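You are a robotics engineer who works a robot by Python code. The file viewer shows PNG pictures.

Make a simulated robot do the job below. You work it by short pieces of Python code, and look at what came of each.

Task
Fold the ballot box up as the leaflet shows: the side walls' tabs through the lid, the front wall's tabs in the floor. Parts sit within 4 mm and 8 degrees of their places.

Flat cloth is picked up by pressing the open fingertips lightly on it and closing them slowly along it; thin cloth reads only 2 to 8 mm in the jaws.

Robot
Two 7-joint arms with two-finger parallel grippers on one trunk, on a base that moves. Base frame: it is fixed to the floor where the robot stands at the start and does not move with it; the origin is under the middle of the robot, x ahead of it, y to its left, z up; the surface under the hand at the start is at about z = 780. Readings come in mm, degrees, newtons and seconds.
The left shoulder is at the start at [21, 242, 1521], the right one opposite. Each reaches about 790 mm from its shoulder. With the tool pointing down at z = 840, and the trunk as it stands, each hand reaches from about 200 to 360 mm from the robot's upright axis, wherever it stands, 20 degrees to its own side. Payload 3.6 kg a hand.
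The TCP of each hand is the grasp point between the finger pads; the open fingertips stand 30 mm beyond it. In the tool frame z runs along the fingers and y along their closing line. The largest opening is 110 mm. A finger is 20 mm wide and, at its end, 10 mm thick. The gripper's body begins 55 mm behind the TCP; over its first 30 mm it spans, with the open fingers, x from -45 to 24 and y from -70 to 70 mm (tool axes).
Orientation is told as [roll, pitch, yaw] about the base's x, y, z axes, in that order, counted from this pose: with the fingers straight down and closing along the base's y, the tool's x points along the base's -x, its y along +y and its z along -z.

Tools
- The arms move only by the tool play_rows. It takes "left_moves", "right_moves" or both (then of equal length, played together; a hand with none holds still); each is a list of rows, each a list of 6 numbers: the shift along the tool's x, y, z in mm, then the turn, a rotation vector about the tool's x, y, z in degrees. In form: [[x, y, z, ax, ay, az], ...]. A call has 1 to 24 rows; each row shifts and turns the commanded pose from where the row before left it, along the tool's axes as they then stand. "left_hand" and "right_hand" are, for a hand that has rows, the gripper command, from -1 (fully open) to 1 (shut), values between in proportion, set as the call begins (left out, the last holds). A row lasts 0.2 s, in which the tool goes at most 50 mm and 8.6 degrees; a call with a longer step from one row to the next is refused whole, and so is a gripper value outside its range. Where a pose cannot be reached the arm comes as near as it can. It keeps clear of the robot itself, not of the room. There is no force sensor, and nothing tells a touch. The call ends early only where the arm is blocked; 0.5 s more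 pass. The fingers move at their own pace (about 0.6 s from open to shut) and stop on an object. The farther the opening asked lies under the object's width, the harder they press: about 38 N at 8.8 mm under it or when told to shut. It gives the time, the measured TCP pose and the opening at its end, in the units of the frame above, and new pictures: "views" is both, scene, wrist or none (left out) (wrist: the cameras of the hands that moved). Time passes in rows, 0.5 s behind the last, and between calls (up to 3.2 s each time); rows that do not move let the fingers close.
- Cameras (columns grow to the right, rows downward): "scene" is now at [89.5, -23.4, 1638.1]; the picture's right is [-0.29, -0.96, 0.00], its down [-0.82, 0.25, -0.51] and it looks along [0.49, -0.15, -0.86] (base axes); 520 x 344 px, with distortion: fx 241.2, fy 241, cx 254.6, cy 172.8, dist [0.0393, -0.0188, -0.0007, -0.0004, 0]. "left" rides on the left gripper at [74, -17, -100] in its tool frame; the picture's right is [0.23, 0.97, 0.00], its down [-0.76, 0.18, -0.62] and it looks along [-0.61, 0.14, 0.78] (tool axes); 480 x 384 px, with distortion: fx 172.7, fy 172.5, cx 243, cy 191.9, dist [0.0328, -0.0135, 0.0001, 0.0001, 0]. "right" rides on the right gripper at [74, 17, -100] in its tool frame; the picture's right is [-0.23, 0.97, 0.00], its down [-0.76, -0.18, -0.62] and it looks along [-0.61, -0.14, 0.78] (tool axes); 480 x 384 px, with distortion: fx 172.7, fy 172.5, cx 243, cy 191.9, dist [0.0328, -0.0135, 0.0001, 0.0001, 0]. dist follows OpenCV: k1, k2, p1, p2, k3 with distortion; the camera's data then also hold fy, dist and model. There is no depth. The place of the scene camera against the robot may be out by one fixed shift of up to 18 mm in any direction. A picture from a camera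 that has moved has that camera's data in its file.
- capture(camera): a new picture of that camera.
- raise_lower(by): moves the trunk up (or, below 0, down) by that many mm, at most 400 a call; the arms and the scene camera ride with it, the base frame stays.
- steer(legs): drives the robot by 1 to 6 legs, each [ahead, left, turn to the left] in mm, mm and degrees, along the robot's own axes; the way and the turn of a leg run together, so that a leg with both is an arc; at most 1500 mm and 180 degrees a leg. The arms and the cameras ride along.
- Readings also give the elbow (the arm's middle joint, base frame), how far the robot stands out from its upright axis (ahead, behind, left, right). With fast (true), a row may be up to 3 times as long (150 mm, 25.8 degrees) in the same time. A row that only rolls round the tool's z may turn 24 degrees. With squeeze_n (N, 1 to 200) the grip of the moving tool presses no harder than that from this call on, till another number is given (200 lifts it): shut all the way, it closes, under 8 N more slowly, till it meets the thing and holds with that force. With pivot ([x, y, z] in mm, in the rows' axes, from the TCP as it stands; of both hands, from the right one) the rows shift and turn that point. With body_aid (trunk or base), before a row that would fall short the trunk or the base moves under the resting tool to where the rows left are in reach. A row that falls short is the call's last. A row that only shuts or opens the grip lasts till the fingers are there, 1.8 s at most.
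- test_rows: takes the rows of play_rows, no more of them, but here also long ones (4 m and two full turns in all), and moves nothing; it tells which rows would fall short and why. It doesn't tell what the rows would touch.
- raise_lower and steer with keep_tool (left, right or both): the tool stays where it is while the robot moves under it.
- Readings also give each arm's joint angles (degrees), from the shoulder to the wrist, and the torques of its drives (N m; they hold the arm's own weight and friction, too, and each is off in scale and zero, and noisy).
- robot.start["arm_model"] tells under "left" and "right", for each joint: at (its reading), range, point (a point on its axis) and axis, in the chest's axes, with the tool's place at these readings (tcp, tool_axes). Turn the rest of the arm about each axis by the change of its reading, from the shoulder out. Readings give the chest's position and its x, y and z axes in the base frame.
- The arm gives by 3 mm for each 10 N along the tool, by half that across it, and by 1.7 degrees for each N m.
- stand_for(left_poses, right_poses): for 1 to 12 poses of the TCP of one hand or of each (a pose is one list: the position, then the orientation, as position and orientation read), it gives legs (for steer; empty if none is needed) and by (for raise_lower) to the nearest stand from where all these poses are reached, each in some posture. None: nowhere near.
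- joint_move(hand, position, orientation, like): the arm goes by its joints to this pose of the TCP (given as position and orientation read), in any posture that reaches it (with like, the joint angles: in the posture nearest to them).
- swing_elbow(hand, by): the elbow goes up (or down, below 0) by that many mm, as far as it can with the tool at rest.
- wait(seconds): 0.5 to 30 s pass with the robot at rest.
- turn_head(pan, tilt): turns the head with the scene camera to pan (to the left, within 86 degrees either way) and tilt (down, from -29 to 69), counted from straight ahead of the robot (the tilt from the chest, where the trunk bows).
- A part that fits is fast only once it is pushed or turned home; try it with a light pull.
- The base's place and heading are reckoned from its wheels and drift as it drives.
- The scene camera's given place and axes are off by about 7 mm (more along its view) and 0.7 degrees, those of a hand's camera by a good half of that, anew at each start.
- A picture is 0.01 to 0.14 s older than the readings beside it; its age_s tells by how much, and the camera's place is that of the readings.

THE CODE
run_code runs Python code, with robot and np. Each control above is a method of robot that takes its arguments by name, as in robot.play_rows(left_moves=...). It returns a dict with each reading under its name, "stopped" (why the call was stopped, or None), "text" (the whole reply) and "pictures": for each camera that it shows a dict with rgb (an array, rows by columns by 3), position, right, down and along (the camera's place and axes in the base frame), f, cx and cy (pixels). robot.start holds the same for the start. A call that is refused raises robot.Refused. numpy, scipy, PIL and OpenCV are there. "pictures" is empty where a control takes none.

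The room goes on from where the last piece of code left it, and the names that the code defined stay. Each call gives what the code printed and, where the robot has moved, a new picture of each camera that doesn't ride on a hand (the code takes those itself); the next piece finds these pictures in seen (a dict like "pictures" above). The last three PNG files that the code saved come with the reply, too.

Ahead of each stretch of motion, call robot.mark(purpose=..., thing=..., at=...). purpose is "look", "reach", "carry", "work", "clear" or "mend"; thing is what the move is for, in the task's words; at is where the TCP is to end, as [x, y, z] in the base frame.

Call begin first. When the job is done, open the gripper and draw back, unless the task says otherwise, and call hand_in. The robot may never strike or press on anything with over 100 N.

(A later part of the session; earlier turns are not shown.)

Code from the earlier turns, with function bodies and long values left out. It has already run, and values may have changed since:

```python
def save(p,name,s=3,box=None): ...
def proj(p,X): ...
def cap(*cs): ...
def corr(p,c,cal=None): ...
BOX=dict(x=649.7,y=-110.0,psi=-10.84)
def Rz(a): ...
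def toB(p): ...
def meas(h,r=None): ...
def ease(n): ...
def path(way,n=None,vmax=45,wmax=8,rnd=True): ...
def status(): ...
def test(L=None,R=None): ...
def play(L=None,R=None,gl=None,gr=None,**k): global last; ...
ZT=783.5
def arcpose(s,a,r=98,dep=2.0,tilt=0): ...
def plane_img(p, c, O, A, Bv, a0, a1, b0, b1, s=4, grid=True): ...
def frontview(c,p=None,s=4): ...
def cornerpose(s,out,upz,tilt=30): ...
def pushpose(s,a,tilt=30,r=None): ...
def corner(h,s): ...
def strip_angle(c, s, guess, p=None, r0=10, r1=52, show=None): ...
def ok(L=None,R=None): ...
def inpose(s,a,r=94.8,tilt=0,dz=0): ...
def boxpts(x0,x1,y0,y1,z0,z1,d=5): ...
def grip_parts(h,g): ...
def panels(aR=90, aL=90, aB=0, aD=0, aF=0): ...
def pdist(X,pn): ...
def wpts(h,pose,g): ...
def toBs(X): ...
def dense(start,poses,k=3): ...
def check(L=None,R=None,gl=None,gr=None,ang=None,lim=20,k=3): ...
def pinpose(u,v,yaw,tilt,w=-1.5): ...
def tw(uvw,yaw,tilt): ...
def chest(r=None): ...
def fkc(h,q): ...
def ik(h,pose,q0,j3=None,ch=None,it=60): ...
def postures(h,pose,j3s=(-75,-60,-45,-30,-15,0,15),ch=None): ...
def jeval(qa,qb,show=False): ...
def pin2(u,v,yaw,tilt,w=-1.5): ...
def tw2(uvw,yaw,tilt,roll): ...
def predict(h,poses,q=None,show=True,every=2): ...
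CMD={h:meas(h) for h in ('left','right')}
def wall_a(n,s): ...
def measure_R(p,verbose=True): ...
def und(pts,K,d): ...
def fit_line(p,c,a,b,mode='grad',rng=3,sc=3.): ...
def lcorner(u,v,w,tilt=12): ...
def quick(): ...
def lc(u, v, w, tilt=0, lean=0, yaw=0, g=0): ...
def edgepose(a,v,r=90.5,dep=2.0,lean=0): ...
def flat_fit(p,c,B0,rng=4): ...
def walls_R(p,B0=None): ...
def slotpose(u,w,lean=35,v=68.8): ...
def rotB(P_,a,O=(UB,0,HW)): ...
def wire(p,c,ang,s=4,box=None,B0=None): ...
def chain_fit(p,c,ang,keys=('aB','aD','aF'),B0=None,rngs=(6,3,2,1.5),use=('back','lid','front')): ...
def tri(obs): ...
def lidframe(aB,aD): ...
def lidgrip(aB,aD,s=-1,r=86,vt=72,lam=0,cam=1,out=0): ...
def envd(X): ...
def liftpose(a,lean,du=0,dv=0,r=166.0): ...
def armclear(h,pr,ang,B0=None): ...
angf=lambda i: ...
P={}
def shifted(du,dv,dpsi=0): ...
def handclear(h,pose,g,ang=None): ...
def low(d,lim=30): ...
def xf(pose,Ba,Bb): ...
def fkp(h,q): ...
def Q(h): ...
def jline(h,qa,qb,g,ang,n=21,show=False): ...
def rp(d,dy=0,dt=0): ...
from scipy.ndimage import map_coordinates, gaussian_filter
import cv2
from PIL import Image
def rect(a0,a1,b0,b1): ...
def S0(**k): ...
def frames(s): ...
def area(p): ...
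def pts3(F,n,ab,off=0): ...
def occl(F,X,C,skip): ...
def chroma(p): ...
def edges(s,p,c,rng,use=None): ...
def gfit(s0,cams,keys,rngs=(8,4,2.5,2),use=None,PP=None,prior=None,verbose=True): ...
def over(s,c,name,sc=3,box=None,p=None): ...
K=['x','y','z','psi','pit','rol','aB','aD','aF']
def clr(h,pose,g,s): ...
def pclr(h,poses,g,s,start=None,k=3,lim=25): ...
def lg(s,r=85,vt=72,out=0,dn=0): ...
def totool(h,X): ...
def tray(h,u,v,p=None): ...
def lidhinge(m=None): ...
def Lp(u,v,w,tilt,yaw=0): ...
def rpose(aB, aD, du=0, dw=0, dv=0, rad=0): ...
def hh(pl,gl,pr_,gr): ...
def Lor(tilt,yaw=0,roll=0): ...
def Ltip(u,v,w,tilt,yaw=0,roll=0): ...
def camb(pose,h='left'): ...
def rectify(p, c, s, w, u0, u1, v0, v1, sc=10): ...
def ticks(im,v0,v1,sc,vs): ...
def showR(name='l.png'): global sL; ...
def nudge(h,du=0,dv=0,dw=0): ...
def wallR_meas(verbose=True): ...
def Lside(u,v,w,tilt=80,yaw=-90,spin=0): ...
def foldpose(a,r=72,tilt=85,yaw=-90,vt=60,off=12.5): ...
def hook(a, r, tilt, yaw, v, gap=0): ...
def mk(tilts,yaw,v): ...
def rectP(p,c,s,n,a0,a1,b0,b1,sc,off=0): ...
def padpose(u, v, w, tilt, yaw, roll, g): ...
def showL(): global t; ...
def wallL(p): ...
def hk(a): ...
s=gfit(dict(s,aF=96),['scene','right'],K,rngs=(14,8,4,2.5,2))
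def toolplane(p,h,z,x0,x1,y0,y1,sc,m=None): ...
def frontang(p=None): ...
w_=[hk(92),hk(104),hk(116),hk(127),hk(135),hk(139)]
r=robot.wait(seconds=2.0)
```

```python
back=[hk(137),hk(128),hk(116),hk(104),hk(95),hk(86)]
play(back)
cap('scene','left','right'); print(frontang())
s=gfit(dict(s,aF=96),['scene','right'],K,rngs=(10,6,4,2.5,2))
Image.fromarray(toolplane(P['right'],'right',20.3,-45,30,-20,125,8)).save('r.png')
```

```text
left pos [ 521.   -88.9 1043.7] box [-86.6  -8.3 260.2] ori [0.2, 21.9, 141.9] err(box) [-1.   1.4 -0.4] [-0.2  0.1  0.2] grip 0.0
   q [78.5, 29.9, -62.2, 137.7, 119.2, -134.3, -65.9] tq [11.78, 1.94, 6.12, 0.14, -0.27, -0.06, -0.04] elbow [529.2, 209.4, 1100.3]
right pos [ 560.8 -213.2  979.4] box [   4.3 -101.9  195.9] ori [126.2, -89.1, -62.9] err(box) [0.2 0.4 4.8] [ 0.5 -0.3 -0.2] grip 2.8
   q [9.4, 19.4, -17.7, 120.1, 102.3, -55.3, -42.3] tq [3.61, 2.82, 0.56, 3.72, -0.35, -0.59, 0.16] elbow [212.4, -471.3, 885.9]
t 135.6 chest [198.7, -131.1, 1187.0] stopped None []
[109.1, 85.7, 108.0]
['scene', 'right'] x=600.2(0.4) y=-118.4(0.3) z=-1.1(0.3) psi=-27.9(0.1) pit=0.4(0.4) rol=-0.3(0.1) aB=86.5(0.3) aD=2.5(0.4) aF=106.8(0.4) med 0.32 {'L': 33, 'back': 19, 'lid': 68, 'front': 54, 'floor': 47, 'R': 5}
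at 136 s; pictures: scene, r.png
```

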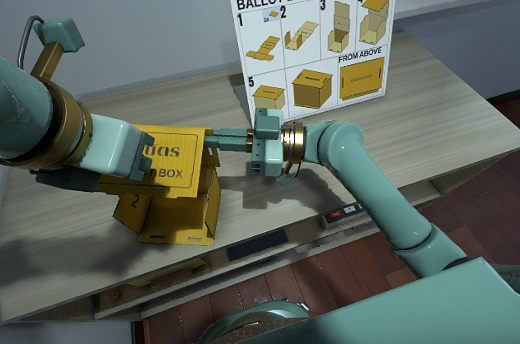

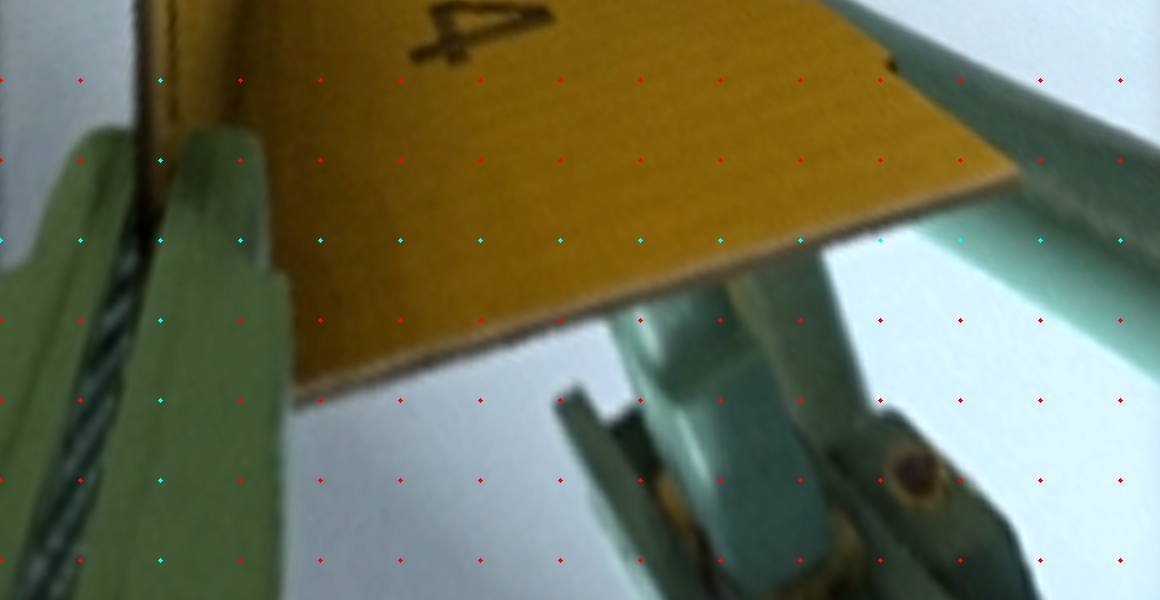

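```python
R0c=CMD['right']; Oc=lidhinge(R0c); ax=R0c[1][:,2]
from scipy.spatial.transform import Rotation as Rot_
def lidrot(deg,du=0,dw=0,dv=0):
    Rr=Rot_.from_rotvec(-np.radians(deg)*ax).as_matrix()
    return (Oc+Rr@(R0c[0]-Oc)+Rz(BOX['psi'])@np.array([du,dv,dw],float),Rr@R0c[1])
def openang(pose): d=-(Rz(-BOX['psi'])@pose[1][:,0]); return float(np.degrees(np.arctan2(d[2],-d[0])))
ph0=openang(R0c); print(ph0,openang(lidrot(10)),np.round(toB(Oc),1),np.round(ax,3))
D1=ph0-28
wayR=[lidrot(D1*e,du=-2*e,dw=3.0*min(1,e*5+.3)) for e in ease(11)]
L0=CMD['left']; L1=Ltip(-62,-8,200,22,-12)
wayL=[(L0[0]+(L1[0]-L0[0])*max(0,(e-.45)/.55),L0[1]) for e in ease(11)]
pr=predict('right',wayR,show=False); print([np.round(x[0]).astype(int).tolist() for x in pr[::5]],np.round(pr[-1][2]))
sf=lambda i:dict(s,aB=88,aD=(180-88-ph0)+D1*np.interp(i,range(12),np.r_[0,ease(11)]),aF=105)
print(pclr('right',wayR,3,sf,lim=30)); print(pclr('left',wayL,0,sf,lim=40), 'hands',round(min(hh(a,0,b,3) for a,b in zip(wayL,wayR))))
print([int(x[2][1]) for x in predict('left',wayL,show=False)])
test(wayL,wayR)
for ph in (20,15,12,10,8): print(ph,low(clr('right',lidrot(ph0-ph,du=-2,dw=4),3,dict(s,x=s['x']+3.5,y=s['y']-1.8,z=0,pit=0,aB=90,aD=90-ph,aF=90+ph/2)),25))
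```

```text
90.99999847722258 81.00001348340709 [  2.8  -0.4 106.3] [0.446 0.895 0.   ]
[[9, 19, -18, 120, 102, -56, -44], [0, 16, -18, 126, 97, -57, -78], [-7, 12, -18, 125, 98, -58, -115]] [ 131. -425.  881.]
{'tips/lid': (-1.5, 7.3), 'fing/lid': (-0.8, 6.7), 'tips/front': (11.7, 11.0), 'tips/R': (11.8, 11.0), 'fing/R': (13.8, 11.0), 'fing/front': (15.3, 2.0)}
{'tips/lid': (23.1, 7.0), 'tips/front': (23.1, 7.0)} hands 62
[209, 209, 209, 209, 209, 210, 210, 210, 210, 210, 210]
every row is in reach
20 {'tips/lid': 0, 'fing/lid': 0, 'tips/R': 2, 'fing/R': 11, 'tips/front': 12, 'fing/front': 17}
15 {'tips/lid': 0, 'fing/lid': 0, 'tips/R': 0, 'fing/R': 11, 'tips/front': 13, 'fing/front': 17}
12 {'tips/lid': 0, 'tips/R': 0, 'fing/lid': 0, 'fing/R': 11, 'tips/front': 13, 'fing/front': 18}
10 {'tips/lid': 0, 'tips/R': 0, 'fing/lid': 0, 'fing/R': 11, 'tips/front': 13, 'fing/front': 18}
8 {'tips/R': -1, 'tips/lid': 0, 'fing/lid': 0, 'fing/R': 11, 'tips/front': 14, 'fing/front': 18}
at 136 s; pictures: scene
```

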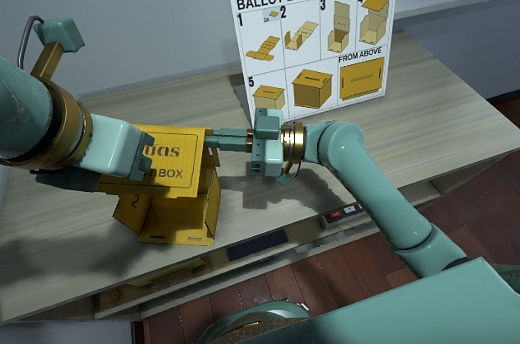

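```python
robot.mark(purpose="work",thing="lid",at=[float(x) for x in lidrot(ph0-11,du=-2,dw=3)[0]])
play(wayL,wayR)
cap('scene','left','right')
s=gfit(dict(s,aB=89,aD=63,aF=103,z=0,pit=0,x=602,y=-119.5),['scene','right'],K,rngs=(10,6,4,2.5,2))
print('hinge by hand',np.round(toB(lidhinge()),1),'open',openang(meas('right')))
save(P['scene'],'s.png',4,(60,80,340,300)); over(s,'right','r.png',2); save(P['left'],'l.png',3,(100,40,420,260))
```

```text
left pos [ 536.3  -90.7 1011.1] box [-72.1  -3.1 227.6] ori [0.2, 21.9, 141.9] err(box) [ 0.8  2.6 -0.2] [-0.2  0.1  0.2] grip 0.0
   q [70.3, 29.9, -61.2, 135.5, 110.8, -134.0, -72.4] tq [11.17, 1.86, 5.4, 1.64, -0.44, -0.08, 0.06] elbow [511.8, 211.7, 1059.9]
right pos [ 489.5 -179.   933.2] box [ -74.8 -103.   149.7] ori [-90.3, -27.8, 153.6] err(box) [-0.5 -0.8  0.6] [ 0.3 -0.2 -0. ] grip 2.8
   q [-7.2, 12.4, -17.7, 125.0, 98.2, -57.4, -115.7] tq [2.04, 0.79, 0.16, 5.55, 0.13, -0.03, 0.18] elbow [129.5, -427.4, 879.8]
t 138.1 chest [199.1, -131.1, 1186.8] stopped None []
['scene', 'right'] x=603.9(0.3) y=-118.8(0.6) z=-1.2(0.5) psi=-25.9(0.4) pit=-3.1(0.3) rol=1.7(0.3) aB=94.1(0.4) aD=59.6(0.7) aF=107.5(0.6) med 0.26 {'lid': 31, 'floor': 41, 'front': 36, 'R': 1}
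hinge by hand [  0.5  -1.  110.6] open 27.80000000000001
at 138 s; pictures: scene, s.png, r.png, l.png
```

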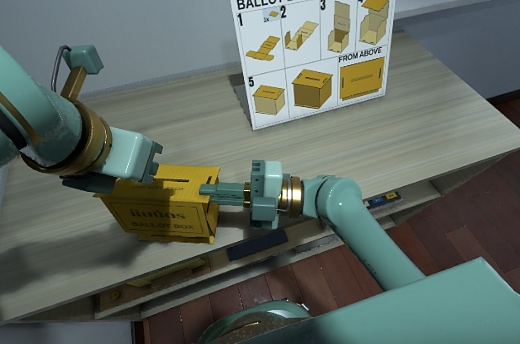

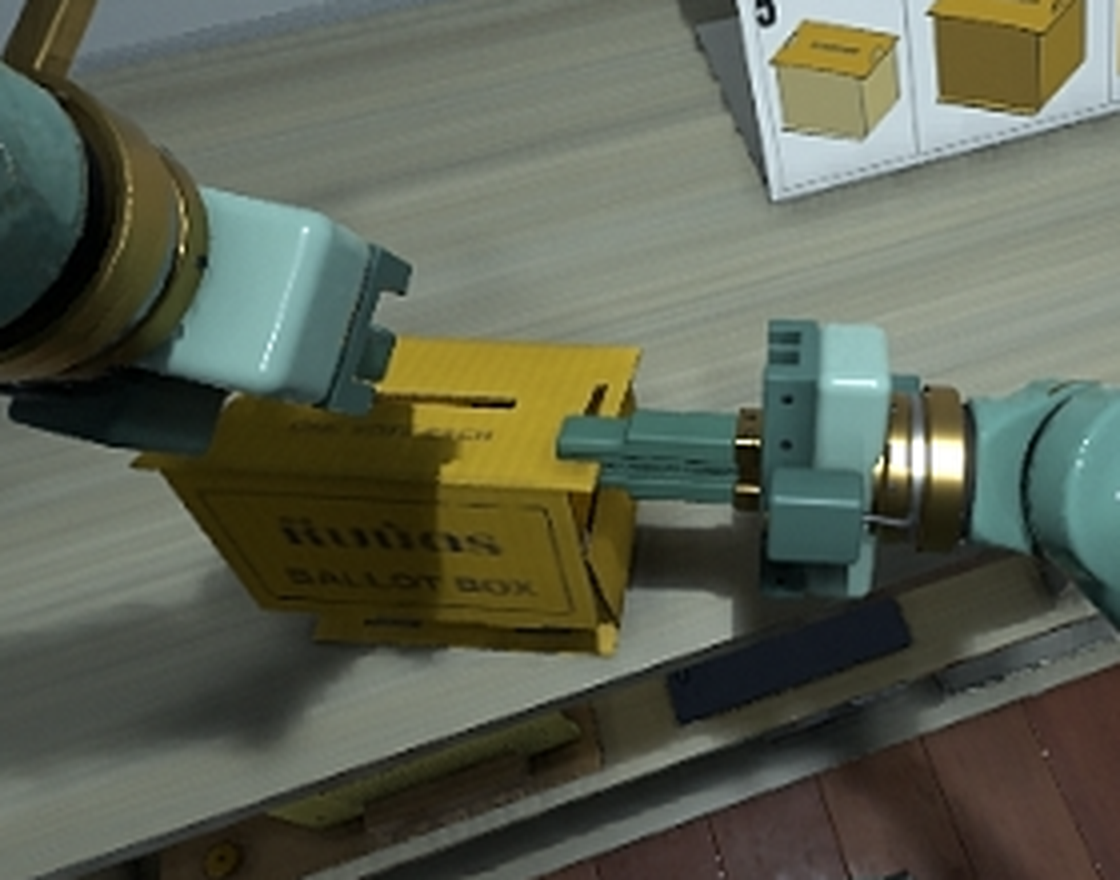

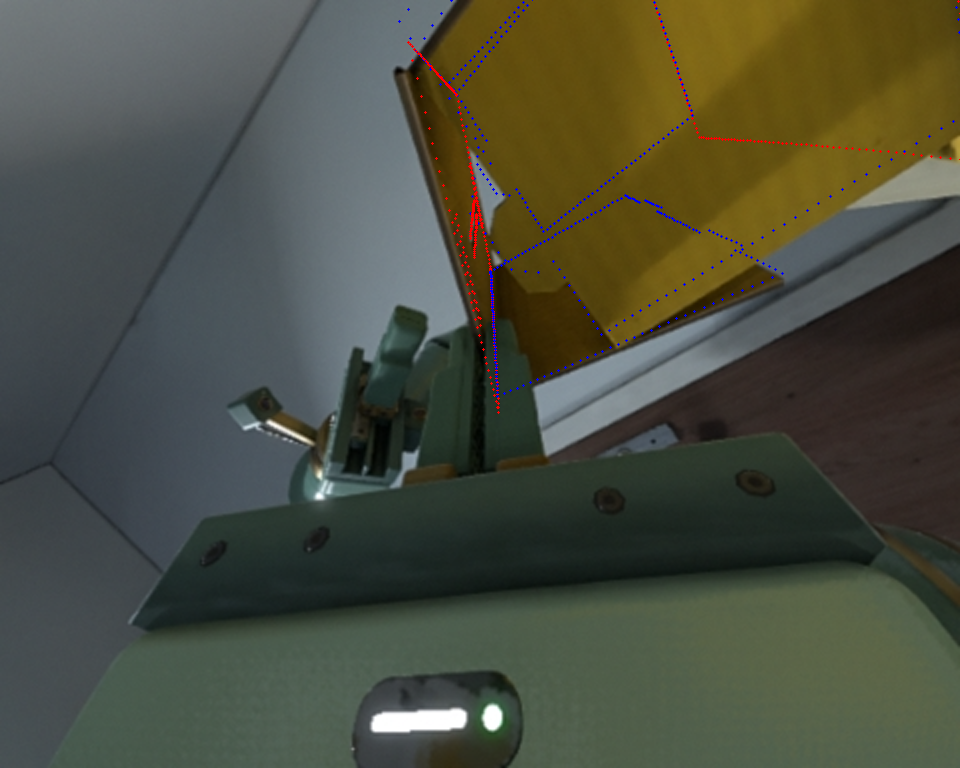

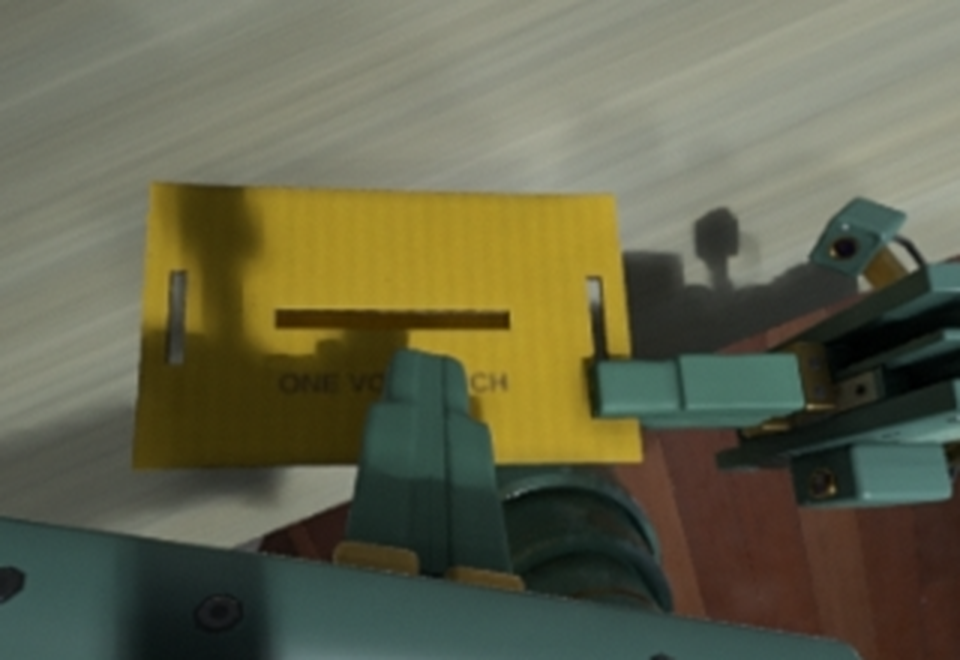

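```python
def sideview(name='r.png',sc=6,u0=-135,u1=20,w0=-5,w1=175,v=-81.5,gain=1.6):
    p=P['right']; pc=corr(p,'right'); U,W=np.meshgrid(np.arange(u1,u0,-1/sc),np.arange(w1,w0,-1/sc))
    X=np.array([BOX['x'],BOX['y'],ZT])+np.c_[U.ravel(),np.full(U.size,v),W.ravel()]@Rz(BOX['psi']).T
    x=proj(pc,X).reshape(*U.shape,2).astype(np.float32); im=np.clip(cv2.remap(p['rgb'],x[...,0],x[...,1],cv2.INTER_CUBIC)*gain,0,255).astype(np.uint8)
    for uu in range(int(np.ceil(u0/10)*10),u1,10):
        for ww in range(int(np.ceil(w0/10)*10),w1,10): cv2.circle(im,(int((u1-uu)*sc),int((w1-ww)*sc)),1,(255,0,0) if uu and ww!=110 else (0,255,255),-1)
    Image.fromarray(im[:, ::-1]).save(name)
sideview(v=-82.5)
```

```text
at 138 s; pictures: r.png
```

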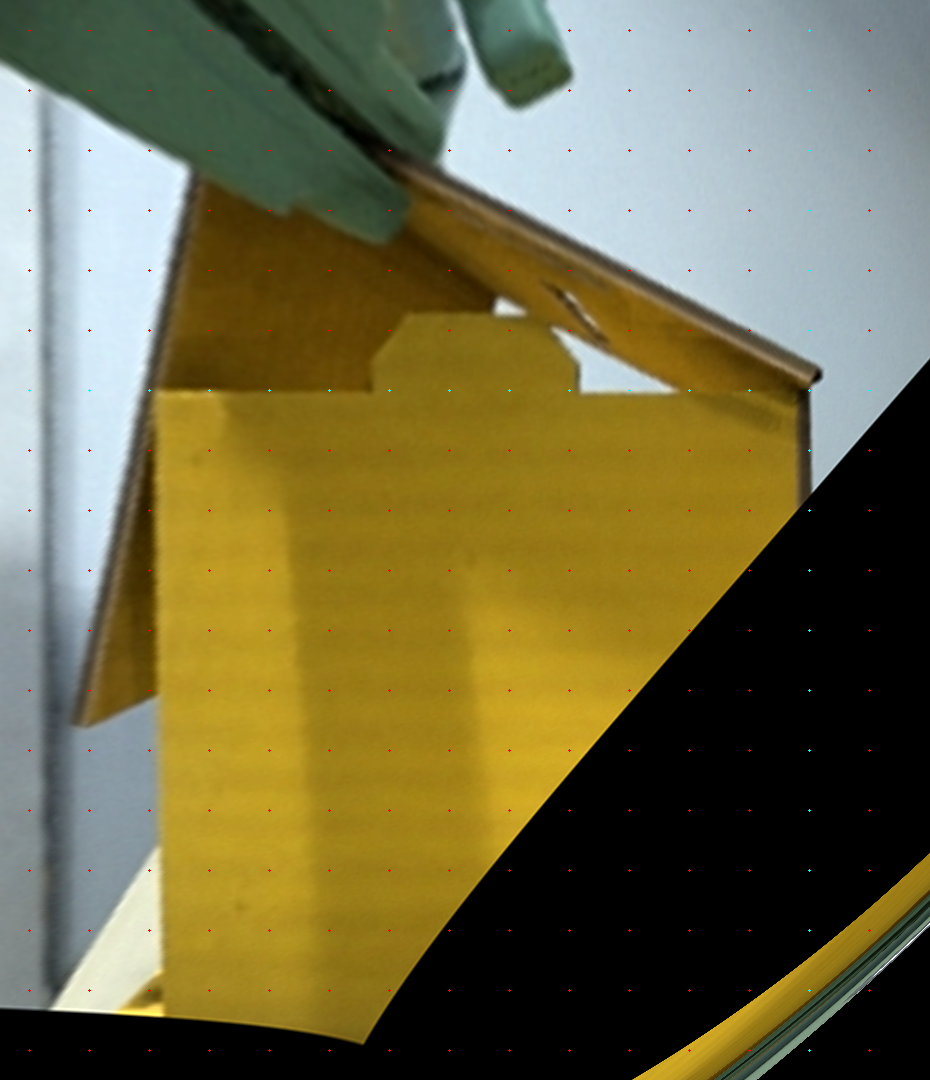

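```python
def lidtop(ph,r): 
    a=np.radians(ph); return np.array([0.3-r*np.cos(a)+1.5*np.sin(a),110.4+r*np.sin(a)+1.5*np.cos(a)])
def Lpress(ph,r=80,gap=0,v=-3,tilt=20,yaw=-6):
    u,w=lidtop(ph,r); return pin2(u,v,yaw,tilt,w+gap)
phs=[24.5,21,18.5,16.5,15,13.5,12]
wayR=[lidrot(ph0-ph,du=-2,dw=3) for ph in phs]
L0=CMD['left']; L1=Lpress(12,gap=12)
wayL=path([L0,L1],n=7)
sf=lambda i:S0(x=601,y=-119.4,aB=90,aD=90-np.interp(i,range(8),[28]+phs),aF=100)
print(len(wayL),pclr('left',wayL,0,sf,lim=30),[int(x[2][1]) for x in predict('left',wayL,show=False)],'hands',round(hh(wayL[-1],0,wayR[-1],3)))
ok(wayL,wayR)
play(wayL,wayR)
cap('scene','left','right')
print('hinge by hand',np.round(toB(lidhinge()),1),'open',openang(meas('right')))
save(P['scene'],'s.png',4,(60,80,340,300)); sideview(v=-82.5); save(P['left'],'l.png',2)
```

```text
7 {'tips/lid': (11.7, 7.0), 'fing/lid': (26.9, 7.0), 'tips/front': (28.6, 7.0)} [211, 211, 212, 213, 213, 214, 214] hands 58
every row is in reach
left pos [532.2 -87.4 953.8] box [-77.3  -2.  170.3] ori [-0.3, 20.0, 147.4] err(box) [ 1.7  0.9 -1.6] [ 0.3 -0.  -0.1] grip 0.0
   q [60.9, 29.9, -64.2, 134.6, 99.7, -134.3, -70.7] tq [10.67, 1.3, 4.96, 2.98, -0.3, -0.19, 0.07] elbow [491.3, 212.3, 1022.5]
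right pos [ 483.5 -174.2  911.5] box [ -82.3 -101.4  128. ] ori [-90.4, -11.8, 153.7] err(box) [0.  0.9 1.1] [ 0.4 -0.2  0.1] grip 2.8
   q [-9.8, 9.8, -16.6, 121.7, 100.9, -59.7, -137.8] tq [1.22, -0.58, 0.13, 5.07, 0.21, 0.16, 0.13] elbow [116.7, -410.1, 883.2]
t 140.1 chest [197.6, -131.6, 1186.1] stopped None []
hinge by hand [  0.7   0.8 111.4] open 11.800017468542997
at 140 s; pictures: scene, s.png, r.png, l.png
```

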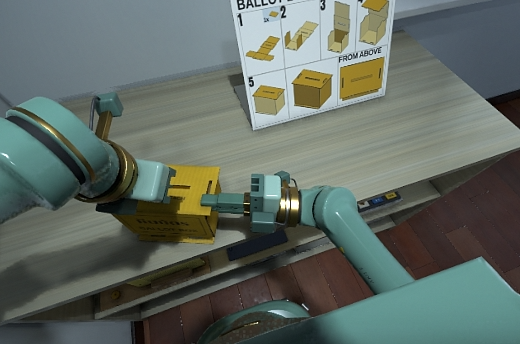

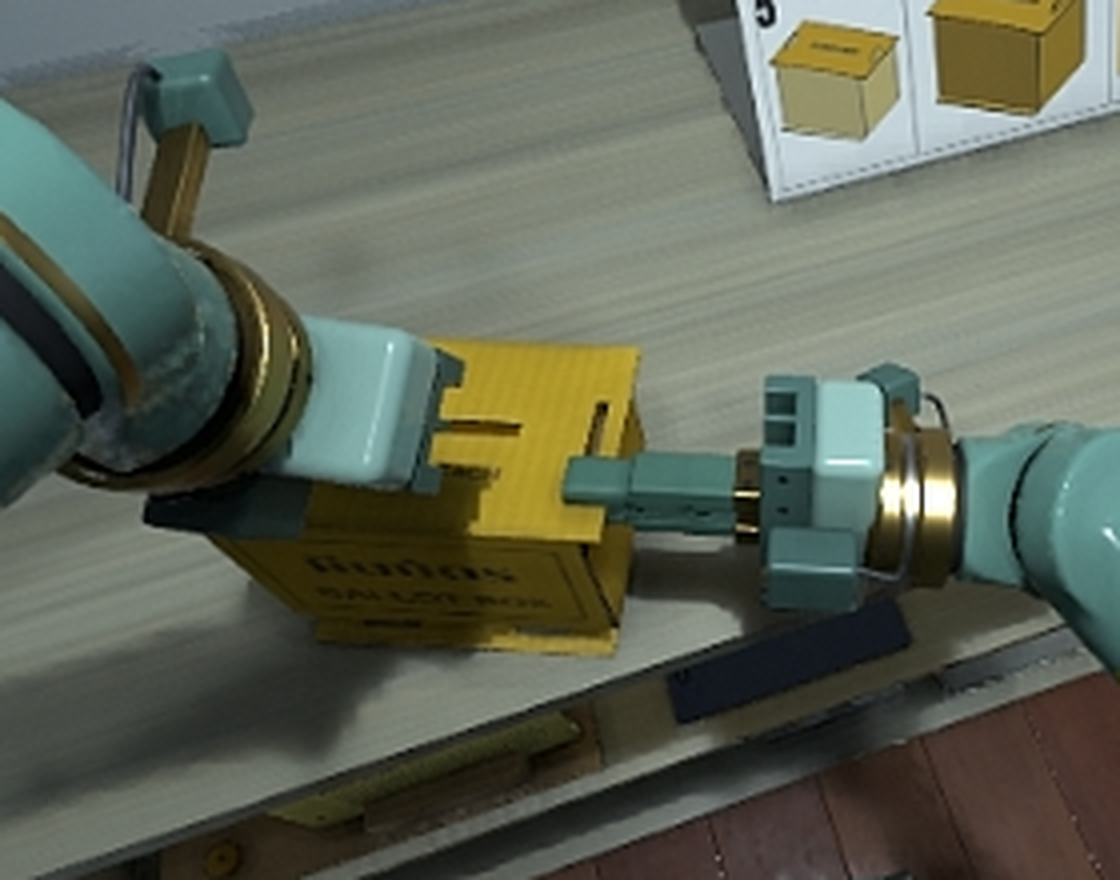

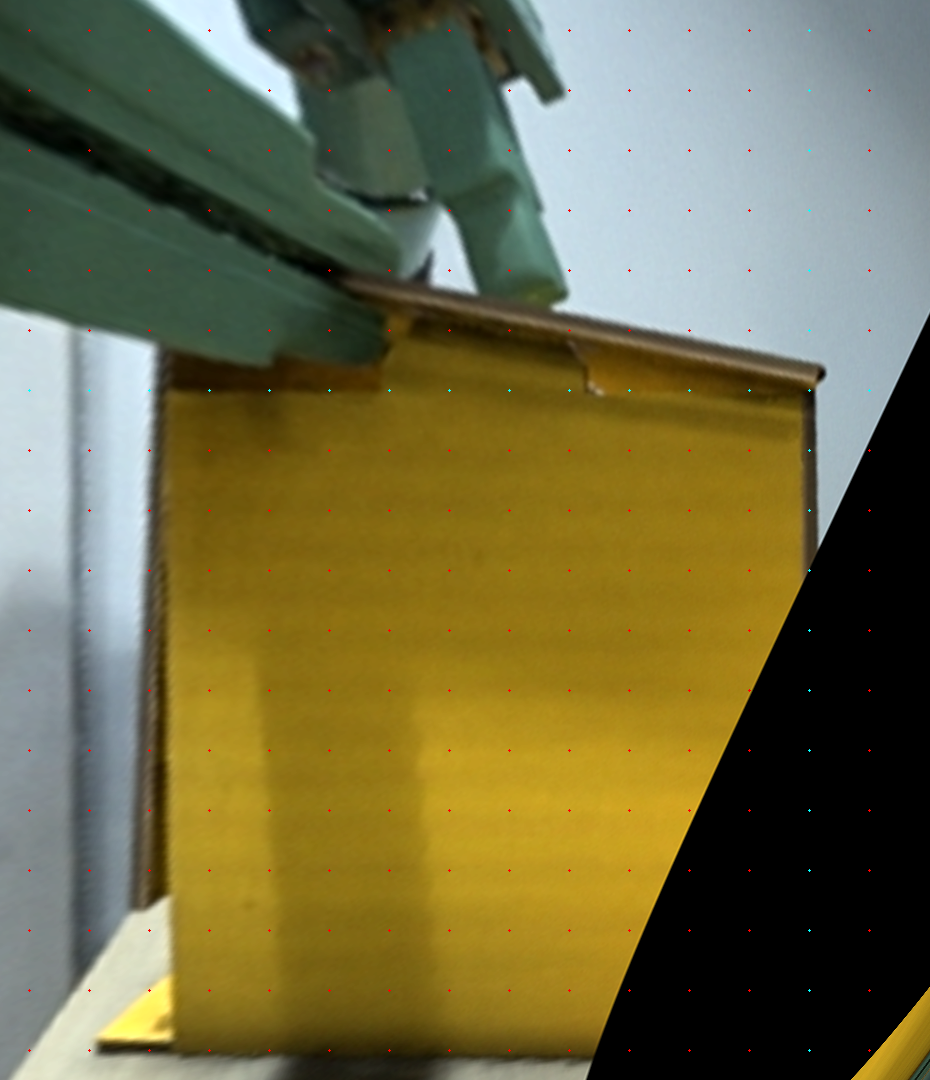

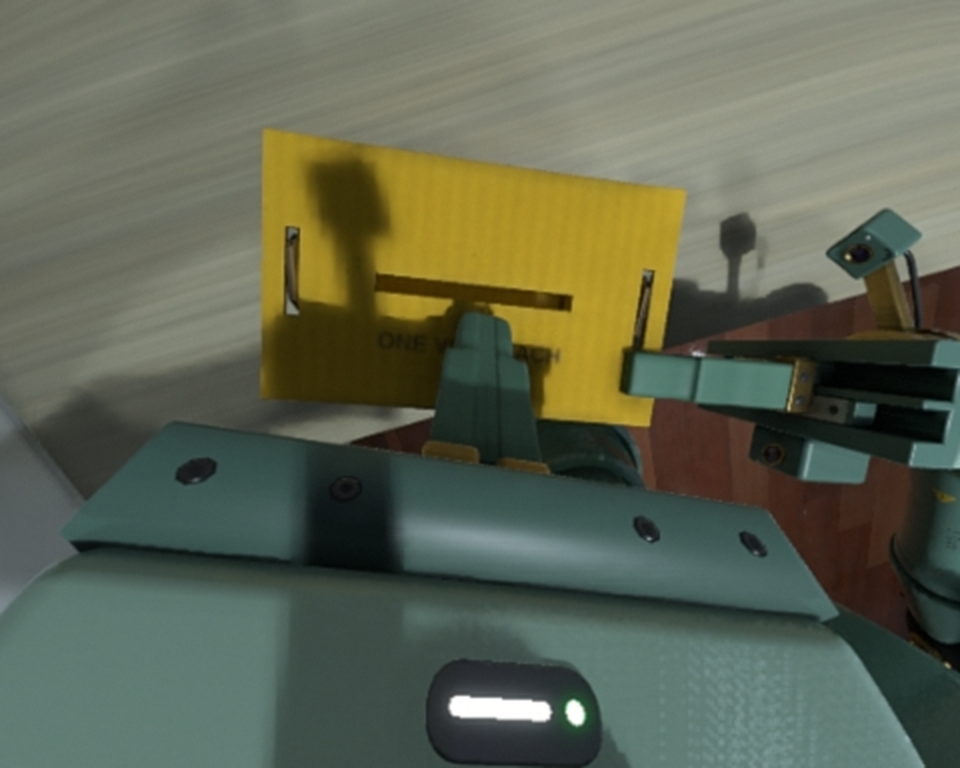

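```python
robot.mark(purpose="reach",thing="lid",at=[float(x) for x in nudge('left',dw=-9)[0]])
play([nudge('left',dw=-6),nudge('left',dw=-8.7)])
cap('left','right'); sideview('s.png',v=-82.5,w0=80,w1=160,sc=8)
robot.mark(purpose="clear",thing="lid",at=[float(x) for x in nudge('right',dv=-50,dw=2)[0]])
r1=nudge('right',dw=1.0)
play(None,[CMD['right'],r1,r1],gr=9,squeeze_n=200)
cap('left','right'); sideview(v=-82.5,w0=80,w1=160,sc=8); save(P['left'],'l.png',4,(110,50,370,230))
```

```text
left pos [530.7 -85.3 946.1] box [-79.6  -0.8 162.6] ori [-0.3, 20.0, 147.3] err(box) [-0.6  2.1 -0.6] [ 0.3 -0.  -0.2] grip 0.0
   q [59.1, 30.0, -64.2, 134.4, 97.3, -133.6, -72.2] tq [10.54, 2.25, 5.65, 2.82, -0.36, -0.03, 0.01] elbow [483.0, 214.0, 1014.1]
right pos [ 483.5 -174.2  911.4] box [ -82.3 -101.4  127.9] ori [-90.4, -11.8, 153.7] err(box) [0.  0.9 1. ] [ 0.4 -0.2  0.1] grip 2.8
   q [-9.8, 9.8, -16.6, 121.7, 100.9, -59.7, -137.8] tq [1.38, -0.15, 0.24, 5.64, 0.24, 0.23, 0.15] elbow [116.7, -410.1, 883.2]
t 140.8 chest [197.6, -131.6, 1186.1] stopped None []
left pos [530.9 -85.3 946.3] box [-79.4  -0.7 162.8] ori [-0.3, 20.0, 147.4] err(box) [-0.4  2.2 -0.4] [ 0.3 -0.  -0.1] grip 0.0
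   q [59.1, 30.0, -64.2, 134.4, 97.4, -133.6, -72.2] tq [10.26, 1.8, 5.39, 2.6, -0.32, -0.08, -0.02] elbow [483.0, 214.0, 1014.1]
right pos [ 482.7 -174.8  910.5] box [ -82.8 -102.3  127. ] ori [-90.2, -12.1, 153.7] err(box) [-0.4 -0.  -0.9] [0.2 0.1 0.2] grip 8.9
   q [-9.7, 9.9, -16.7, 121.7, 100.6, -59.6, -137.3] tq [2.69, -0.26, 0.08, 7.05, 0.52, 0.39, 0.03] elbow [118.8, -409.1, 882.5]
t 141.8 chest [197.8, -131.6, 1186.0] stopped None []
at 142 s; pictures: scene, s.png, r.png, l.png
```

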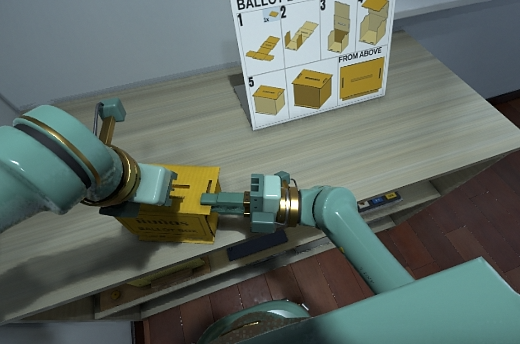

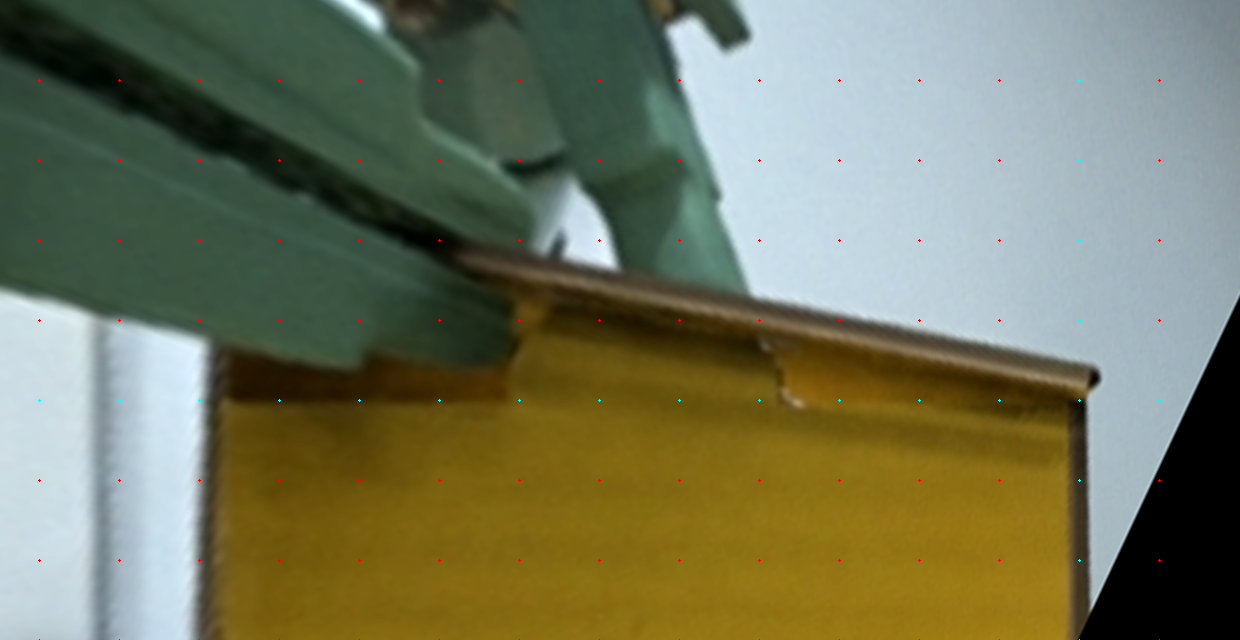

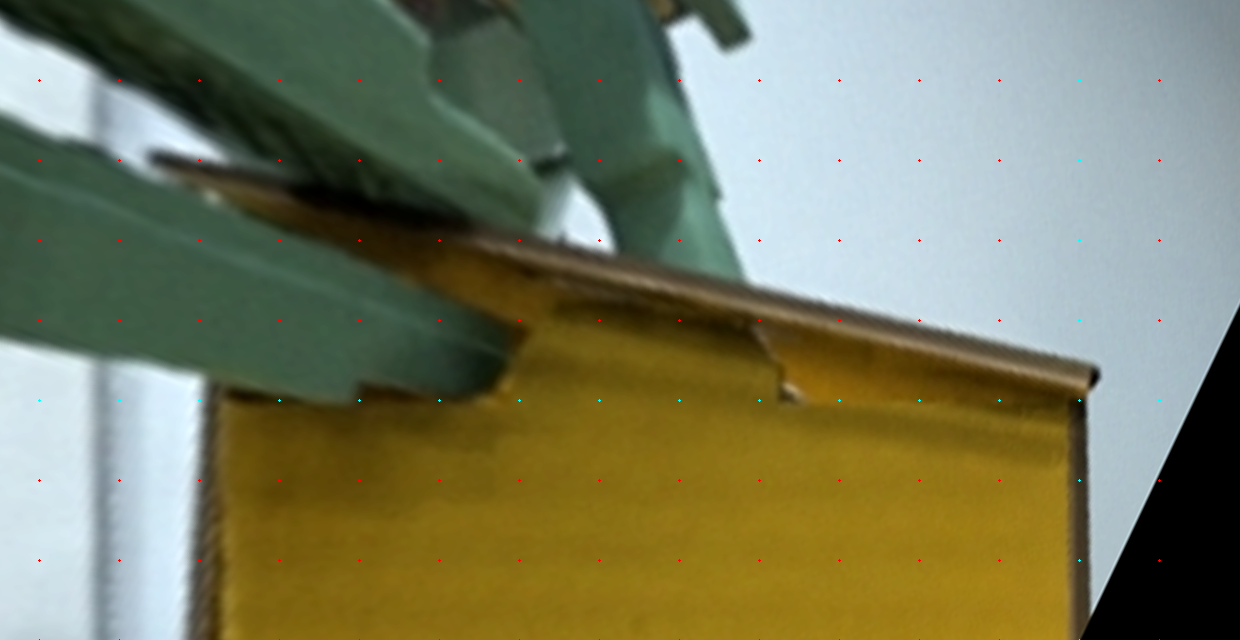

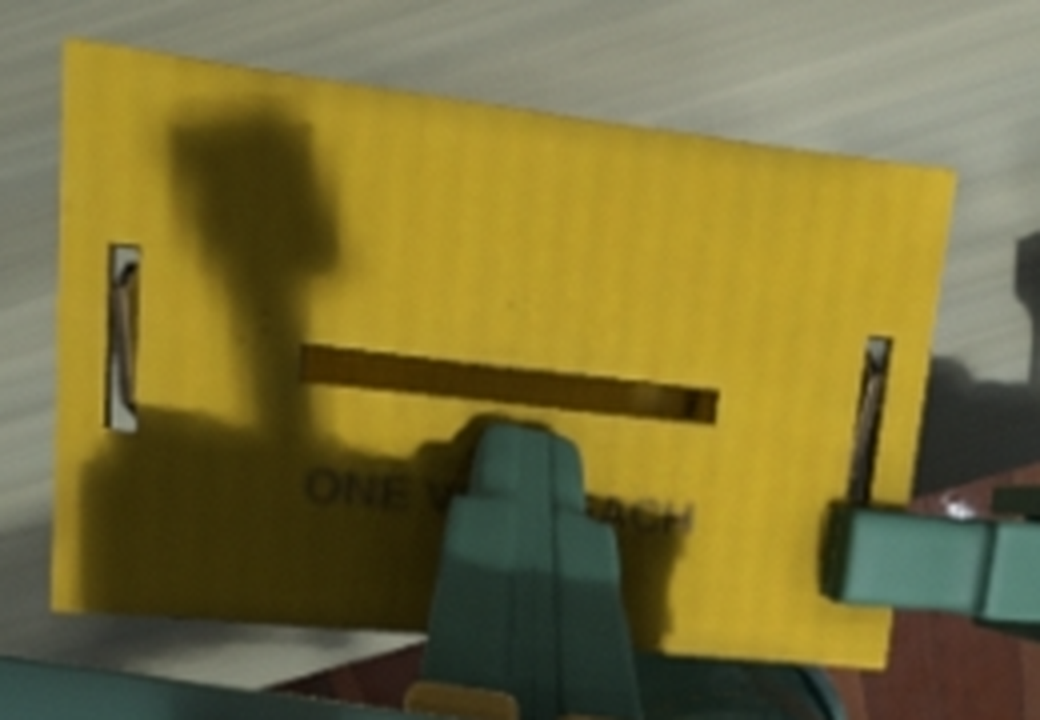

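```python
play([nudge('left',dw=-3)],[nudge('right',dw=1.5)])
cap('left','right'); sideview(v=-82.5,w0=80,w1=160,sc=8)
```

```text
left pos [530.5 -87.3 943.4] box [-78.9  -2.6 159.9] ori [-0.3, 20.0, 147.3] err(box) [ 0.1  0.2 -0.3] [ 0.3 -0.  -0.2] grip 0.0
   q [58.6, 29.9, -64.3, 134.2, 96.6, -133.4, -72.6] tq [9.8, 1.88, 5.12, 2.34, -0.36, 0.1, -0.01] elbow [482.5, 214.8, 1011.1]
right pos [ 482.7 -174.4  912.4] box [ -82.9 -101.9  128.9] ori [-90.1, -12.1, 153.7] err(box) [-0.6  0.3 -0.5] [0.1 0.1 0.2] grip 8.8
   q [-9.6, 10.0, -16.8, 122.0, 100.3, -59.5, -136.7] tq [2.9, -0.75, 0.11, 7.32, 0.72, 0.45, -0.04] elbow [118.8, -409.1, 882.5]
t 142.5 chest [197.8, -131.5, 1186.1] stopped None []
at 142 s; pictures: scene, r.png
```

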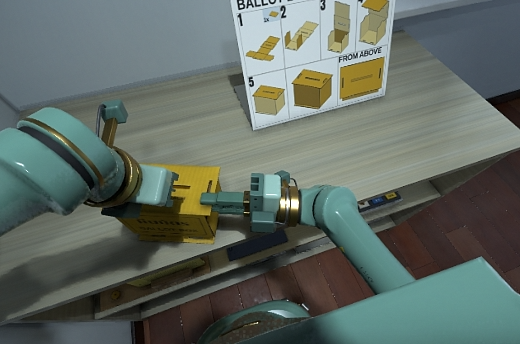

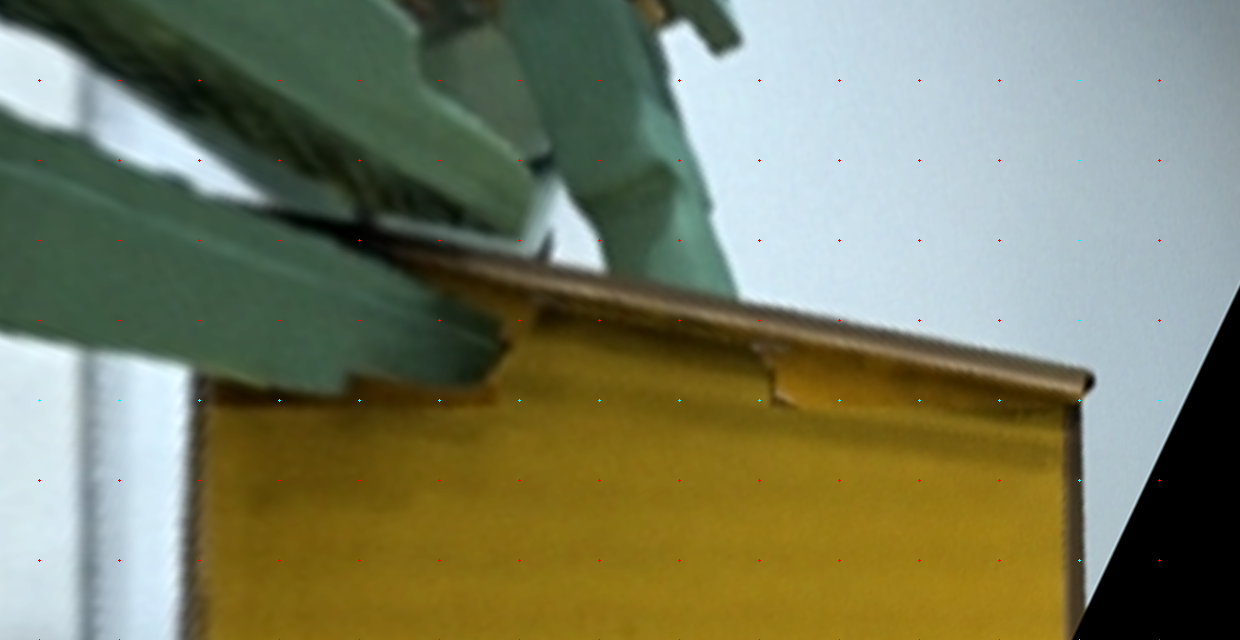

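```python
w_=[nudge('right',dv=-d) for d in (6,16,30,46,58)]
ok(None,w_); play(None,w_)
cap('left','right','scene'); sideview(v=-82.5,w0=-8,w1=150,sc=6); save(P['left'],'l.png',4,(110,50,370,230)); save(P['scene'],'s.png',5,(80,130,300,280))
```

```text
every row is in reach
left pos [530.7 -87.3 943.4] box [-78.7  -2.5 159.9] ori [-0.3, 20.0, 147.4] err(box) [ 0.3  0.3 -0.3] [ 0.3 -0.  -0.1] grip 0.0
   q [58.5, 29.9, -64.2, 134.1, 96.5, -133.3, -72.7] tq [10.43, 1.47, 5.04, 2.48, -0.28, -0.12, 0.04] elbow [481.3, 218.3, 1011.7]
right pos [ 456.4 -226.5  913.2] box [ -83.3 -160.3  129.7] ori [-90.1, -12.0, 153.6] err(box) [-1.  -0.   0.3] [ 0.1 -0.   0.1] grip 8.8
   q [-15.3, 17.3, -10.0, 125.5, 111.4, -61.0, -140.8] tq [1.92, 0.55, 0.9, 6.95, 0.82, 0.35, -0.02] elbow [90.8, -451.1, 898.5]
t 143.9 chest [197.7, -131.7, 1186.1] stopped None []
at 144 s; pictures: scene, r.png, l.png, s.png
```

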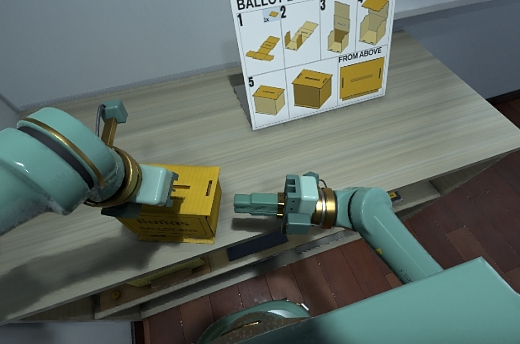

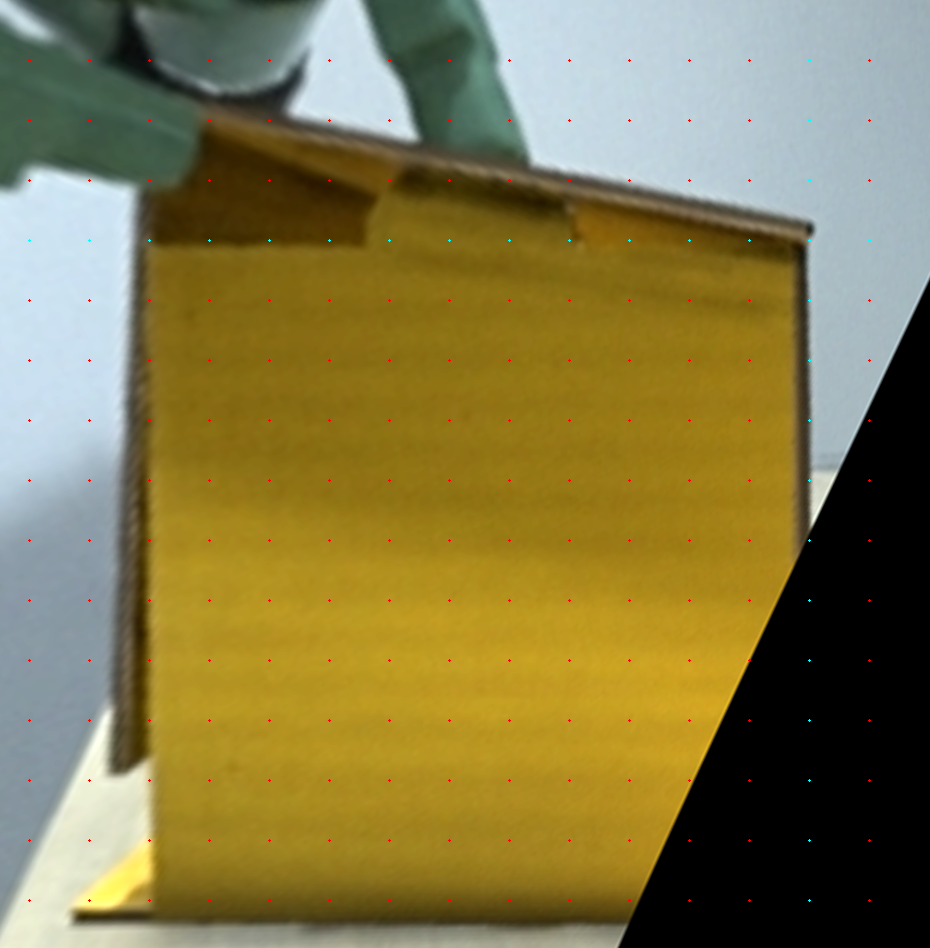

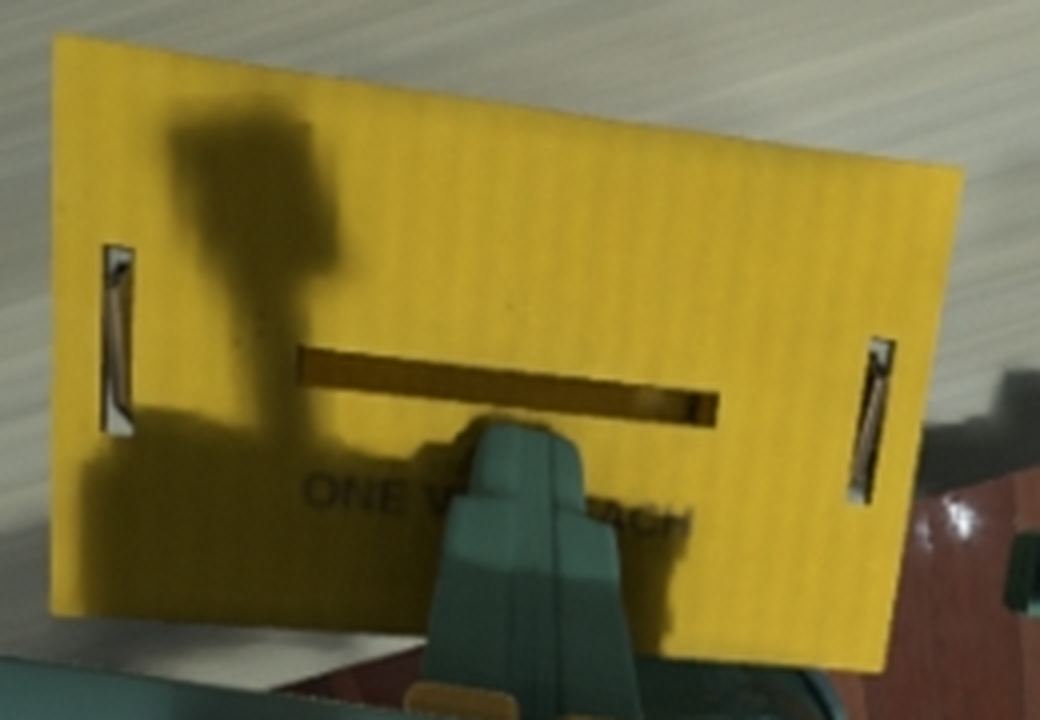

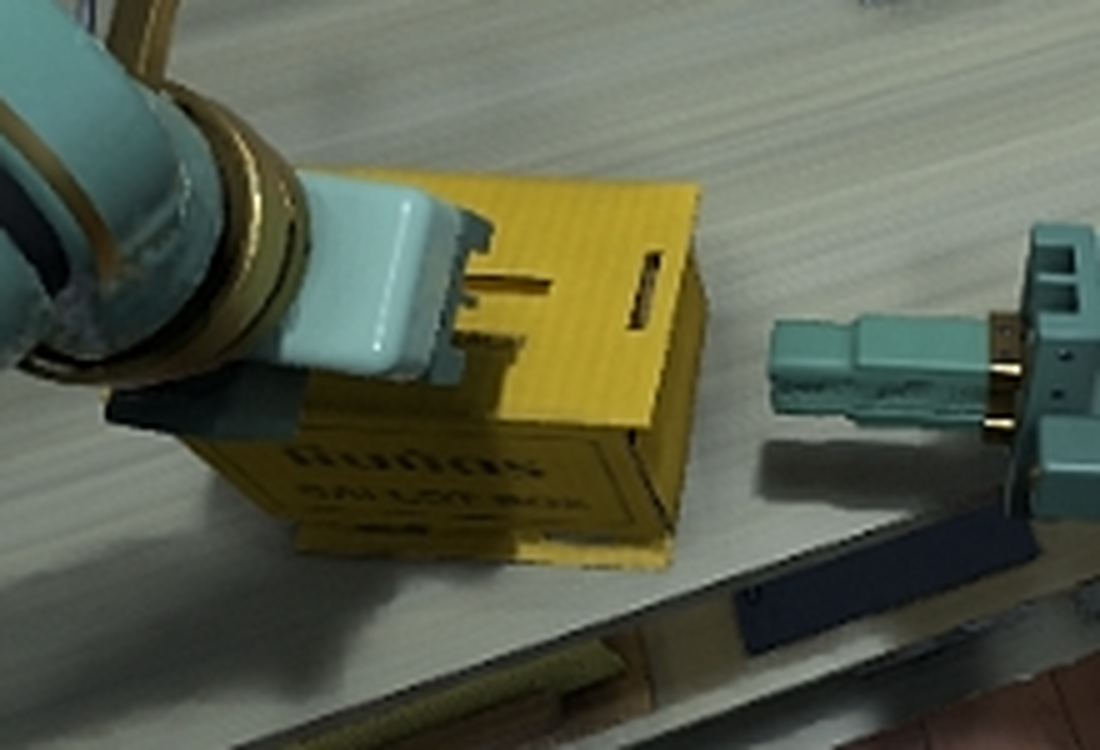

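```python
robot.mark(purpose="work",thing="lid",at=[float(x) for x in nudge('left',du=-1.6,dw=-19)[0]])
play([nudge('left',du=-.7,dw=-4),nudge('left',du=-1.2,dw=-8),nudge('left',du=-1.5,dw=-11.5)])
cap('left','right','scene'); sideview(v=-82.5,w0=-8,w1=150,sc=6); save(P['left'],'l.png',4,(110,50,370,230)); save(P['scene'],'s.png',8,(110,190,240,260))
```

```text
left pos [530.1 -86.7 931. ] box [-79.5  -2.3 147.5] ori [-0.2, 20.0, 147.4] err(box) [ 1.   0.6 -1.2] [ 0.2 -0.  -0.1] grip 0.0
   q [56.0, 30.1, -64.3, 133.8, 93.1, -132.1, -74.9] tq [9.79, 2.54, 4.79, 2.38, -0.46, -0.12, 0.04] elbow [476.5, 218.4, 1001.6]
right pos [ 456.7 -226.2  913.2] box [ -83.2 -159.9  129.7] ori [-90.2, -12.1, 153.7] err(box) [-0.8  0.4  0.3] [0.2 0.1 0.2] grip 8.8
   q [-15.2, 17.2, -10.0, 125.5, 111.4, -61.0, -140.8] tq [1.53, 0.74, 0.99, 7.16, 0.71, 0.41, 0.0] elbow [90.8, -451.1, 898.5]
t 144.9 chest [197.7, -131.6, 1186.1] stopped None []
at 145 s; pictures: scene, r.png, l.png, s.png
```

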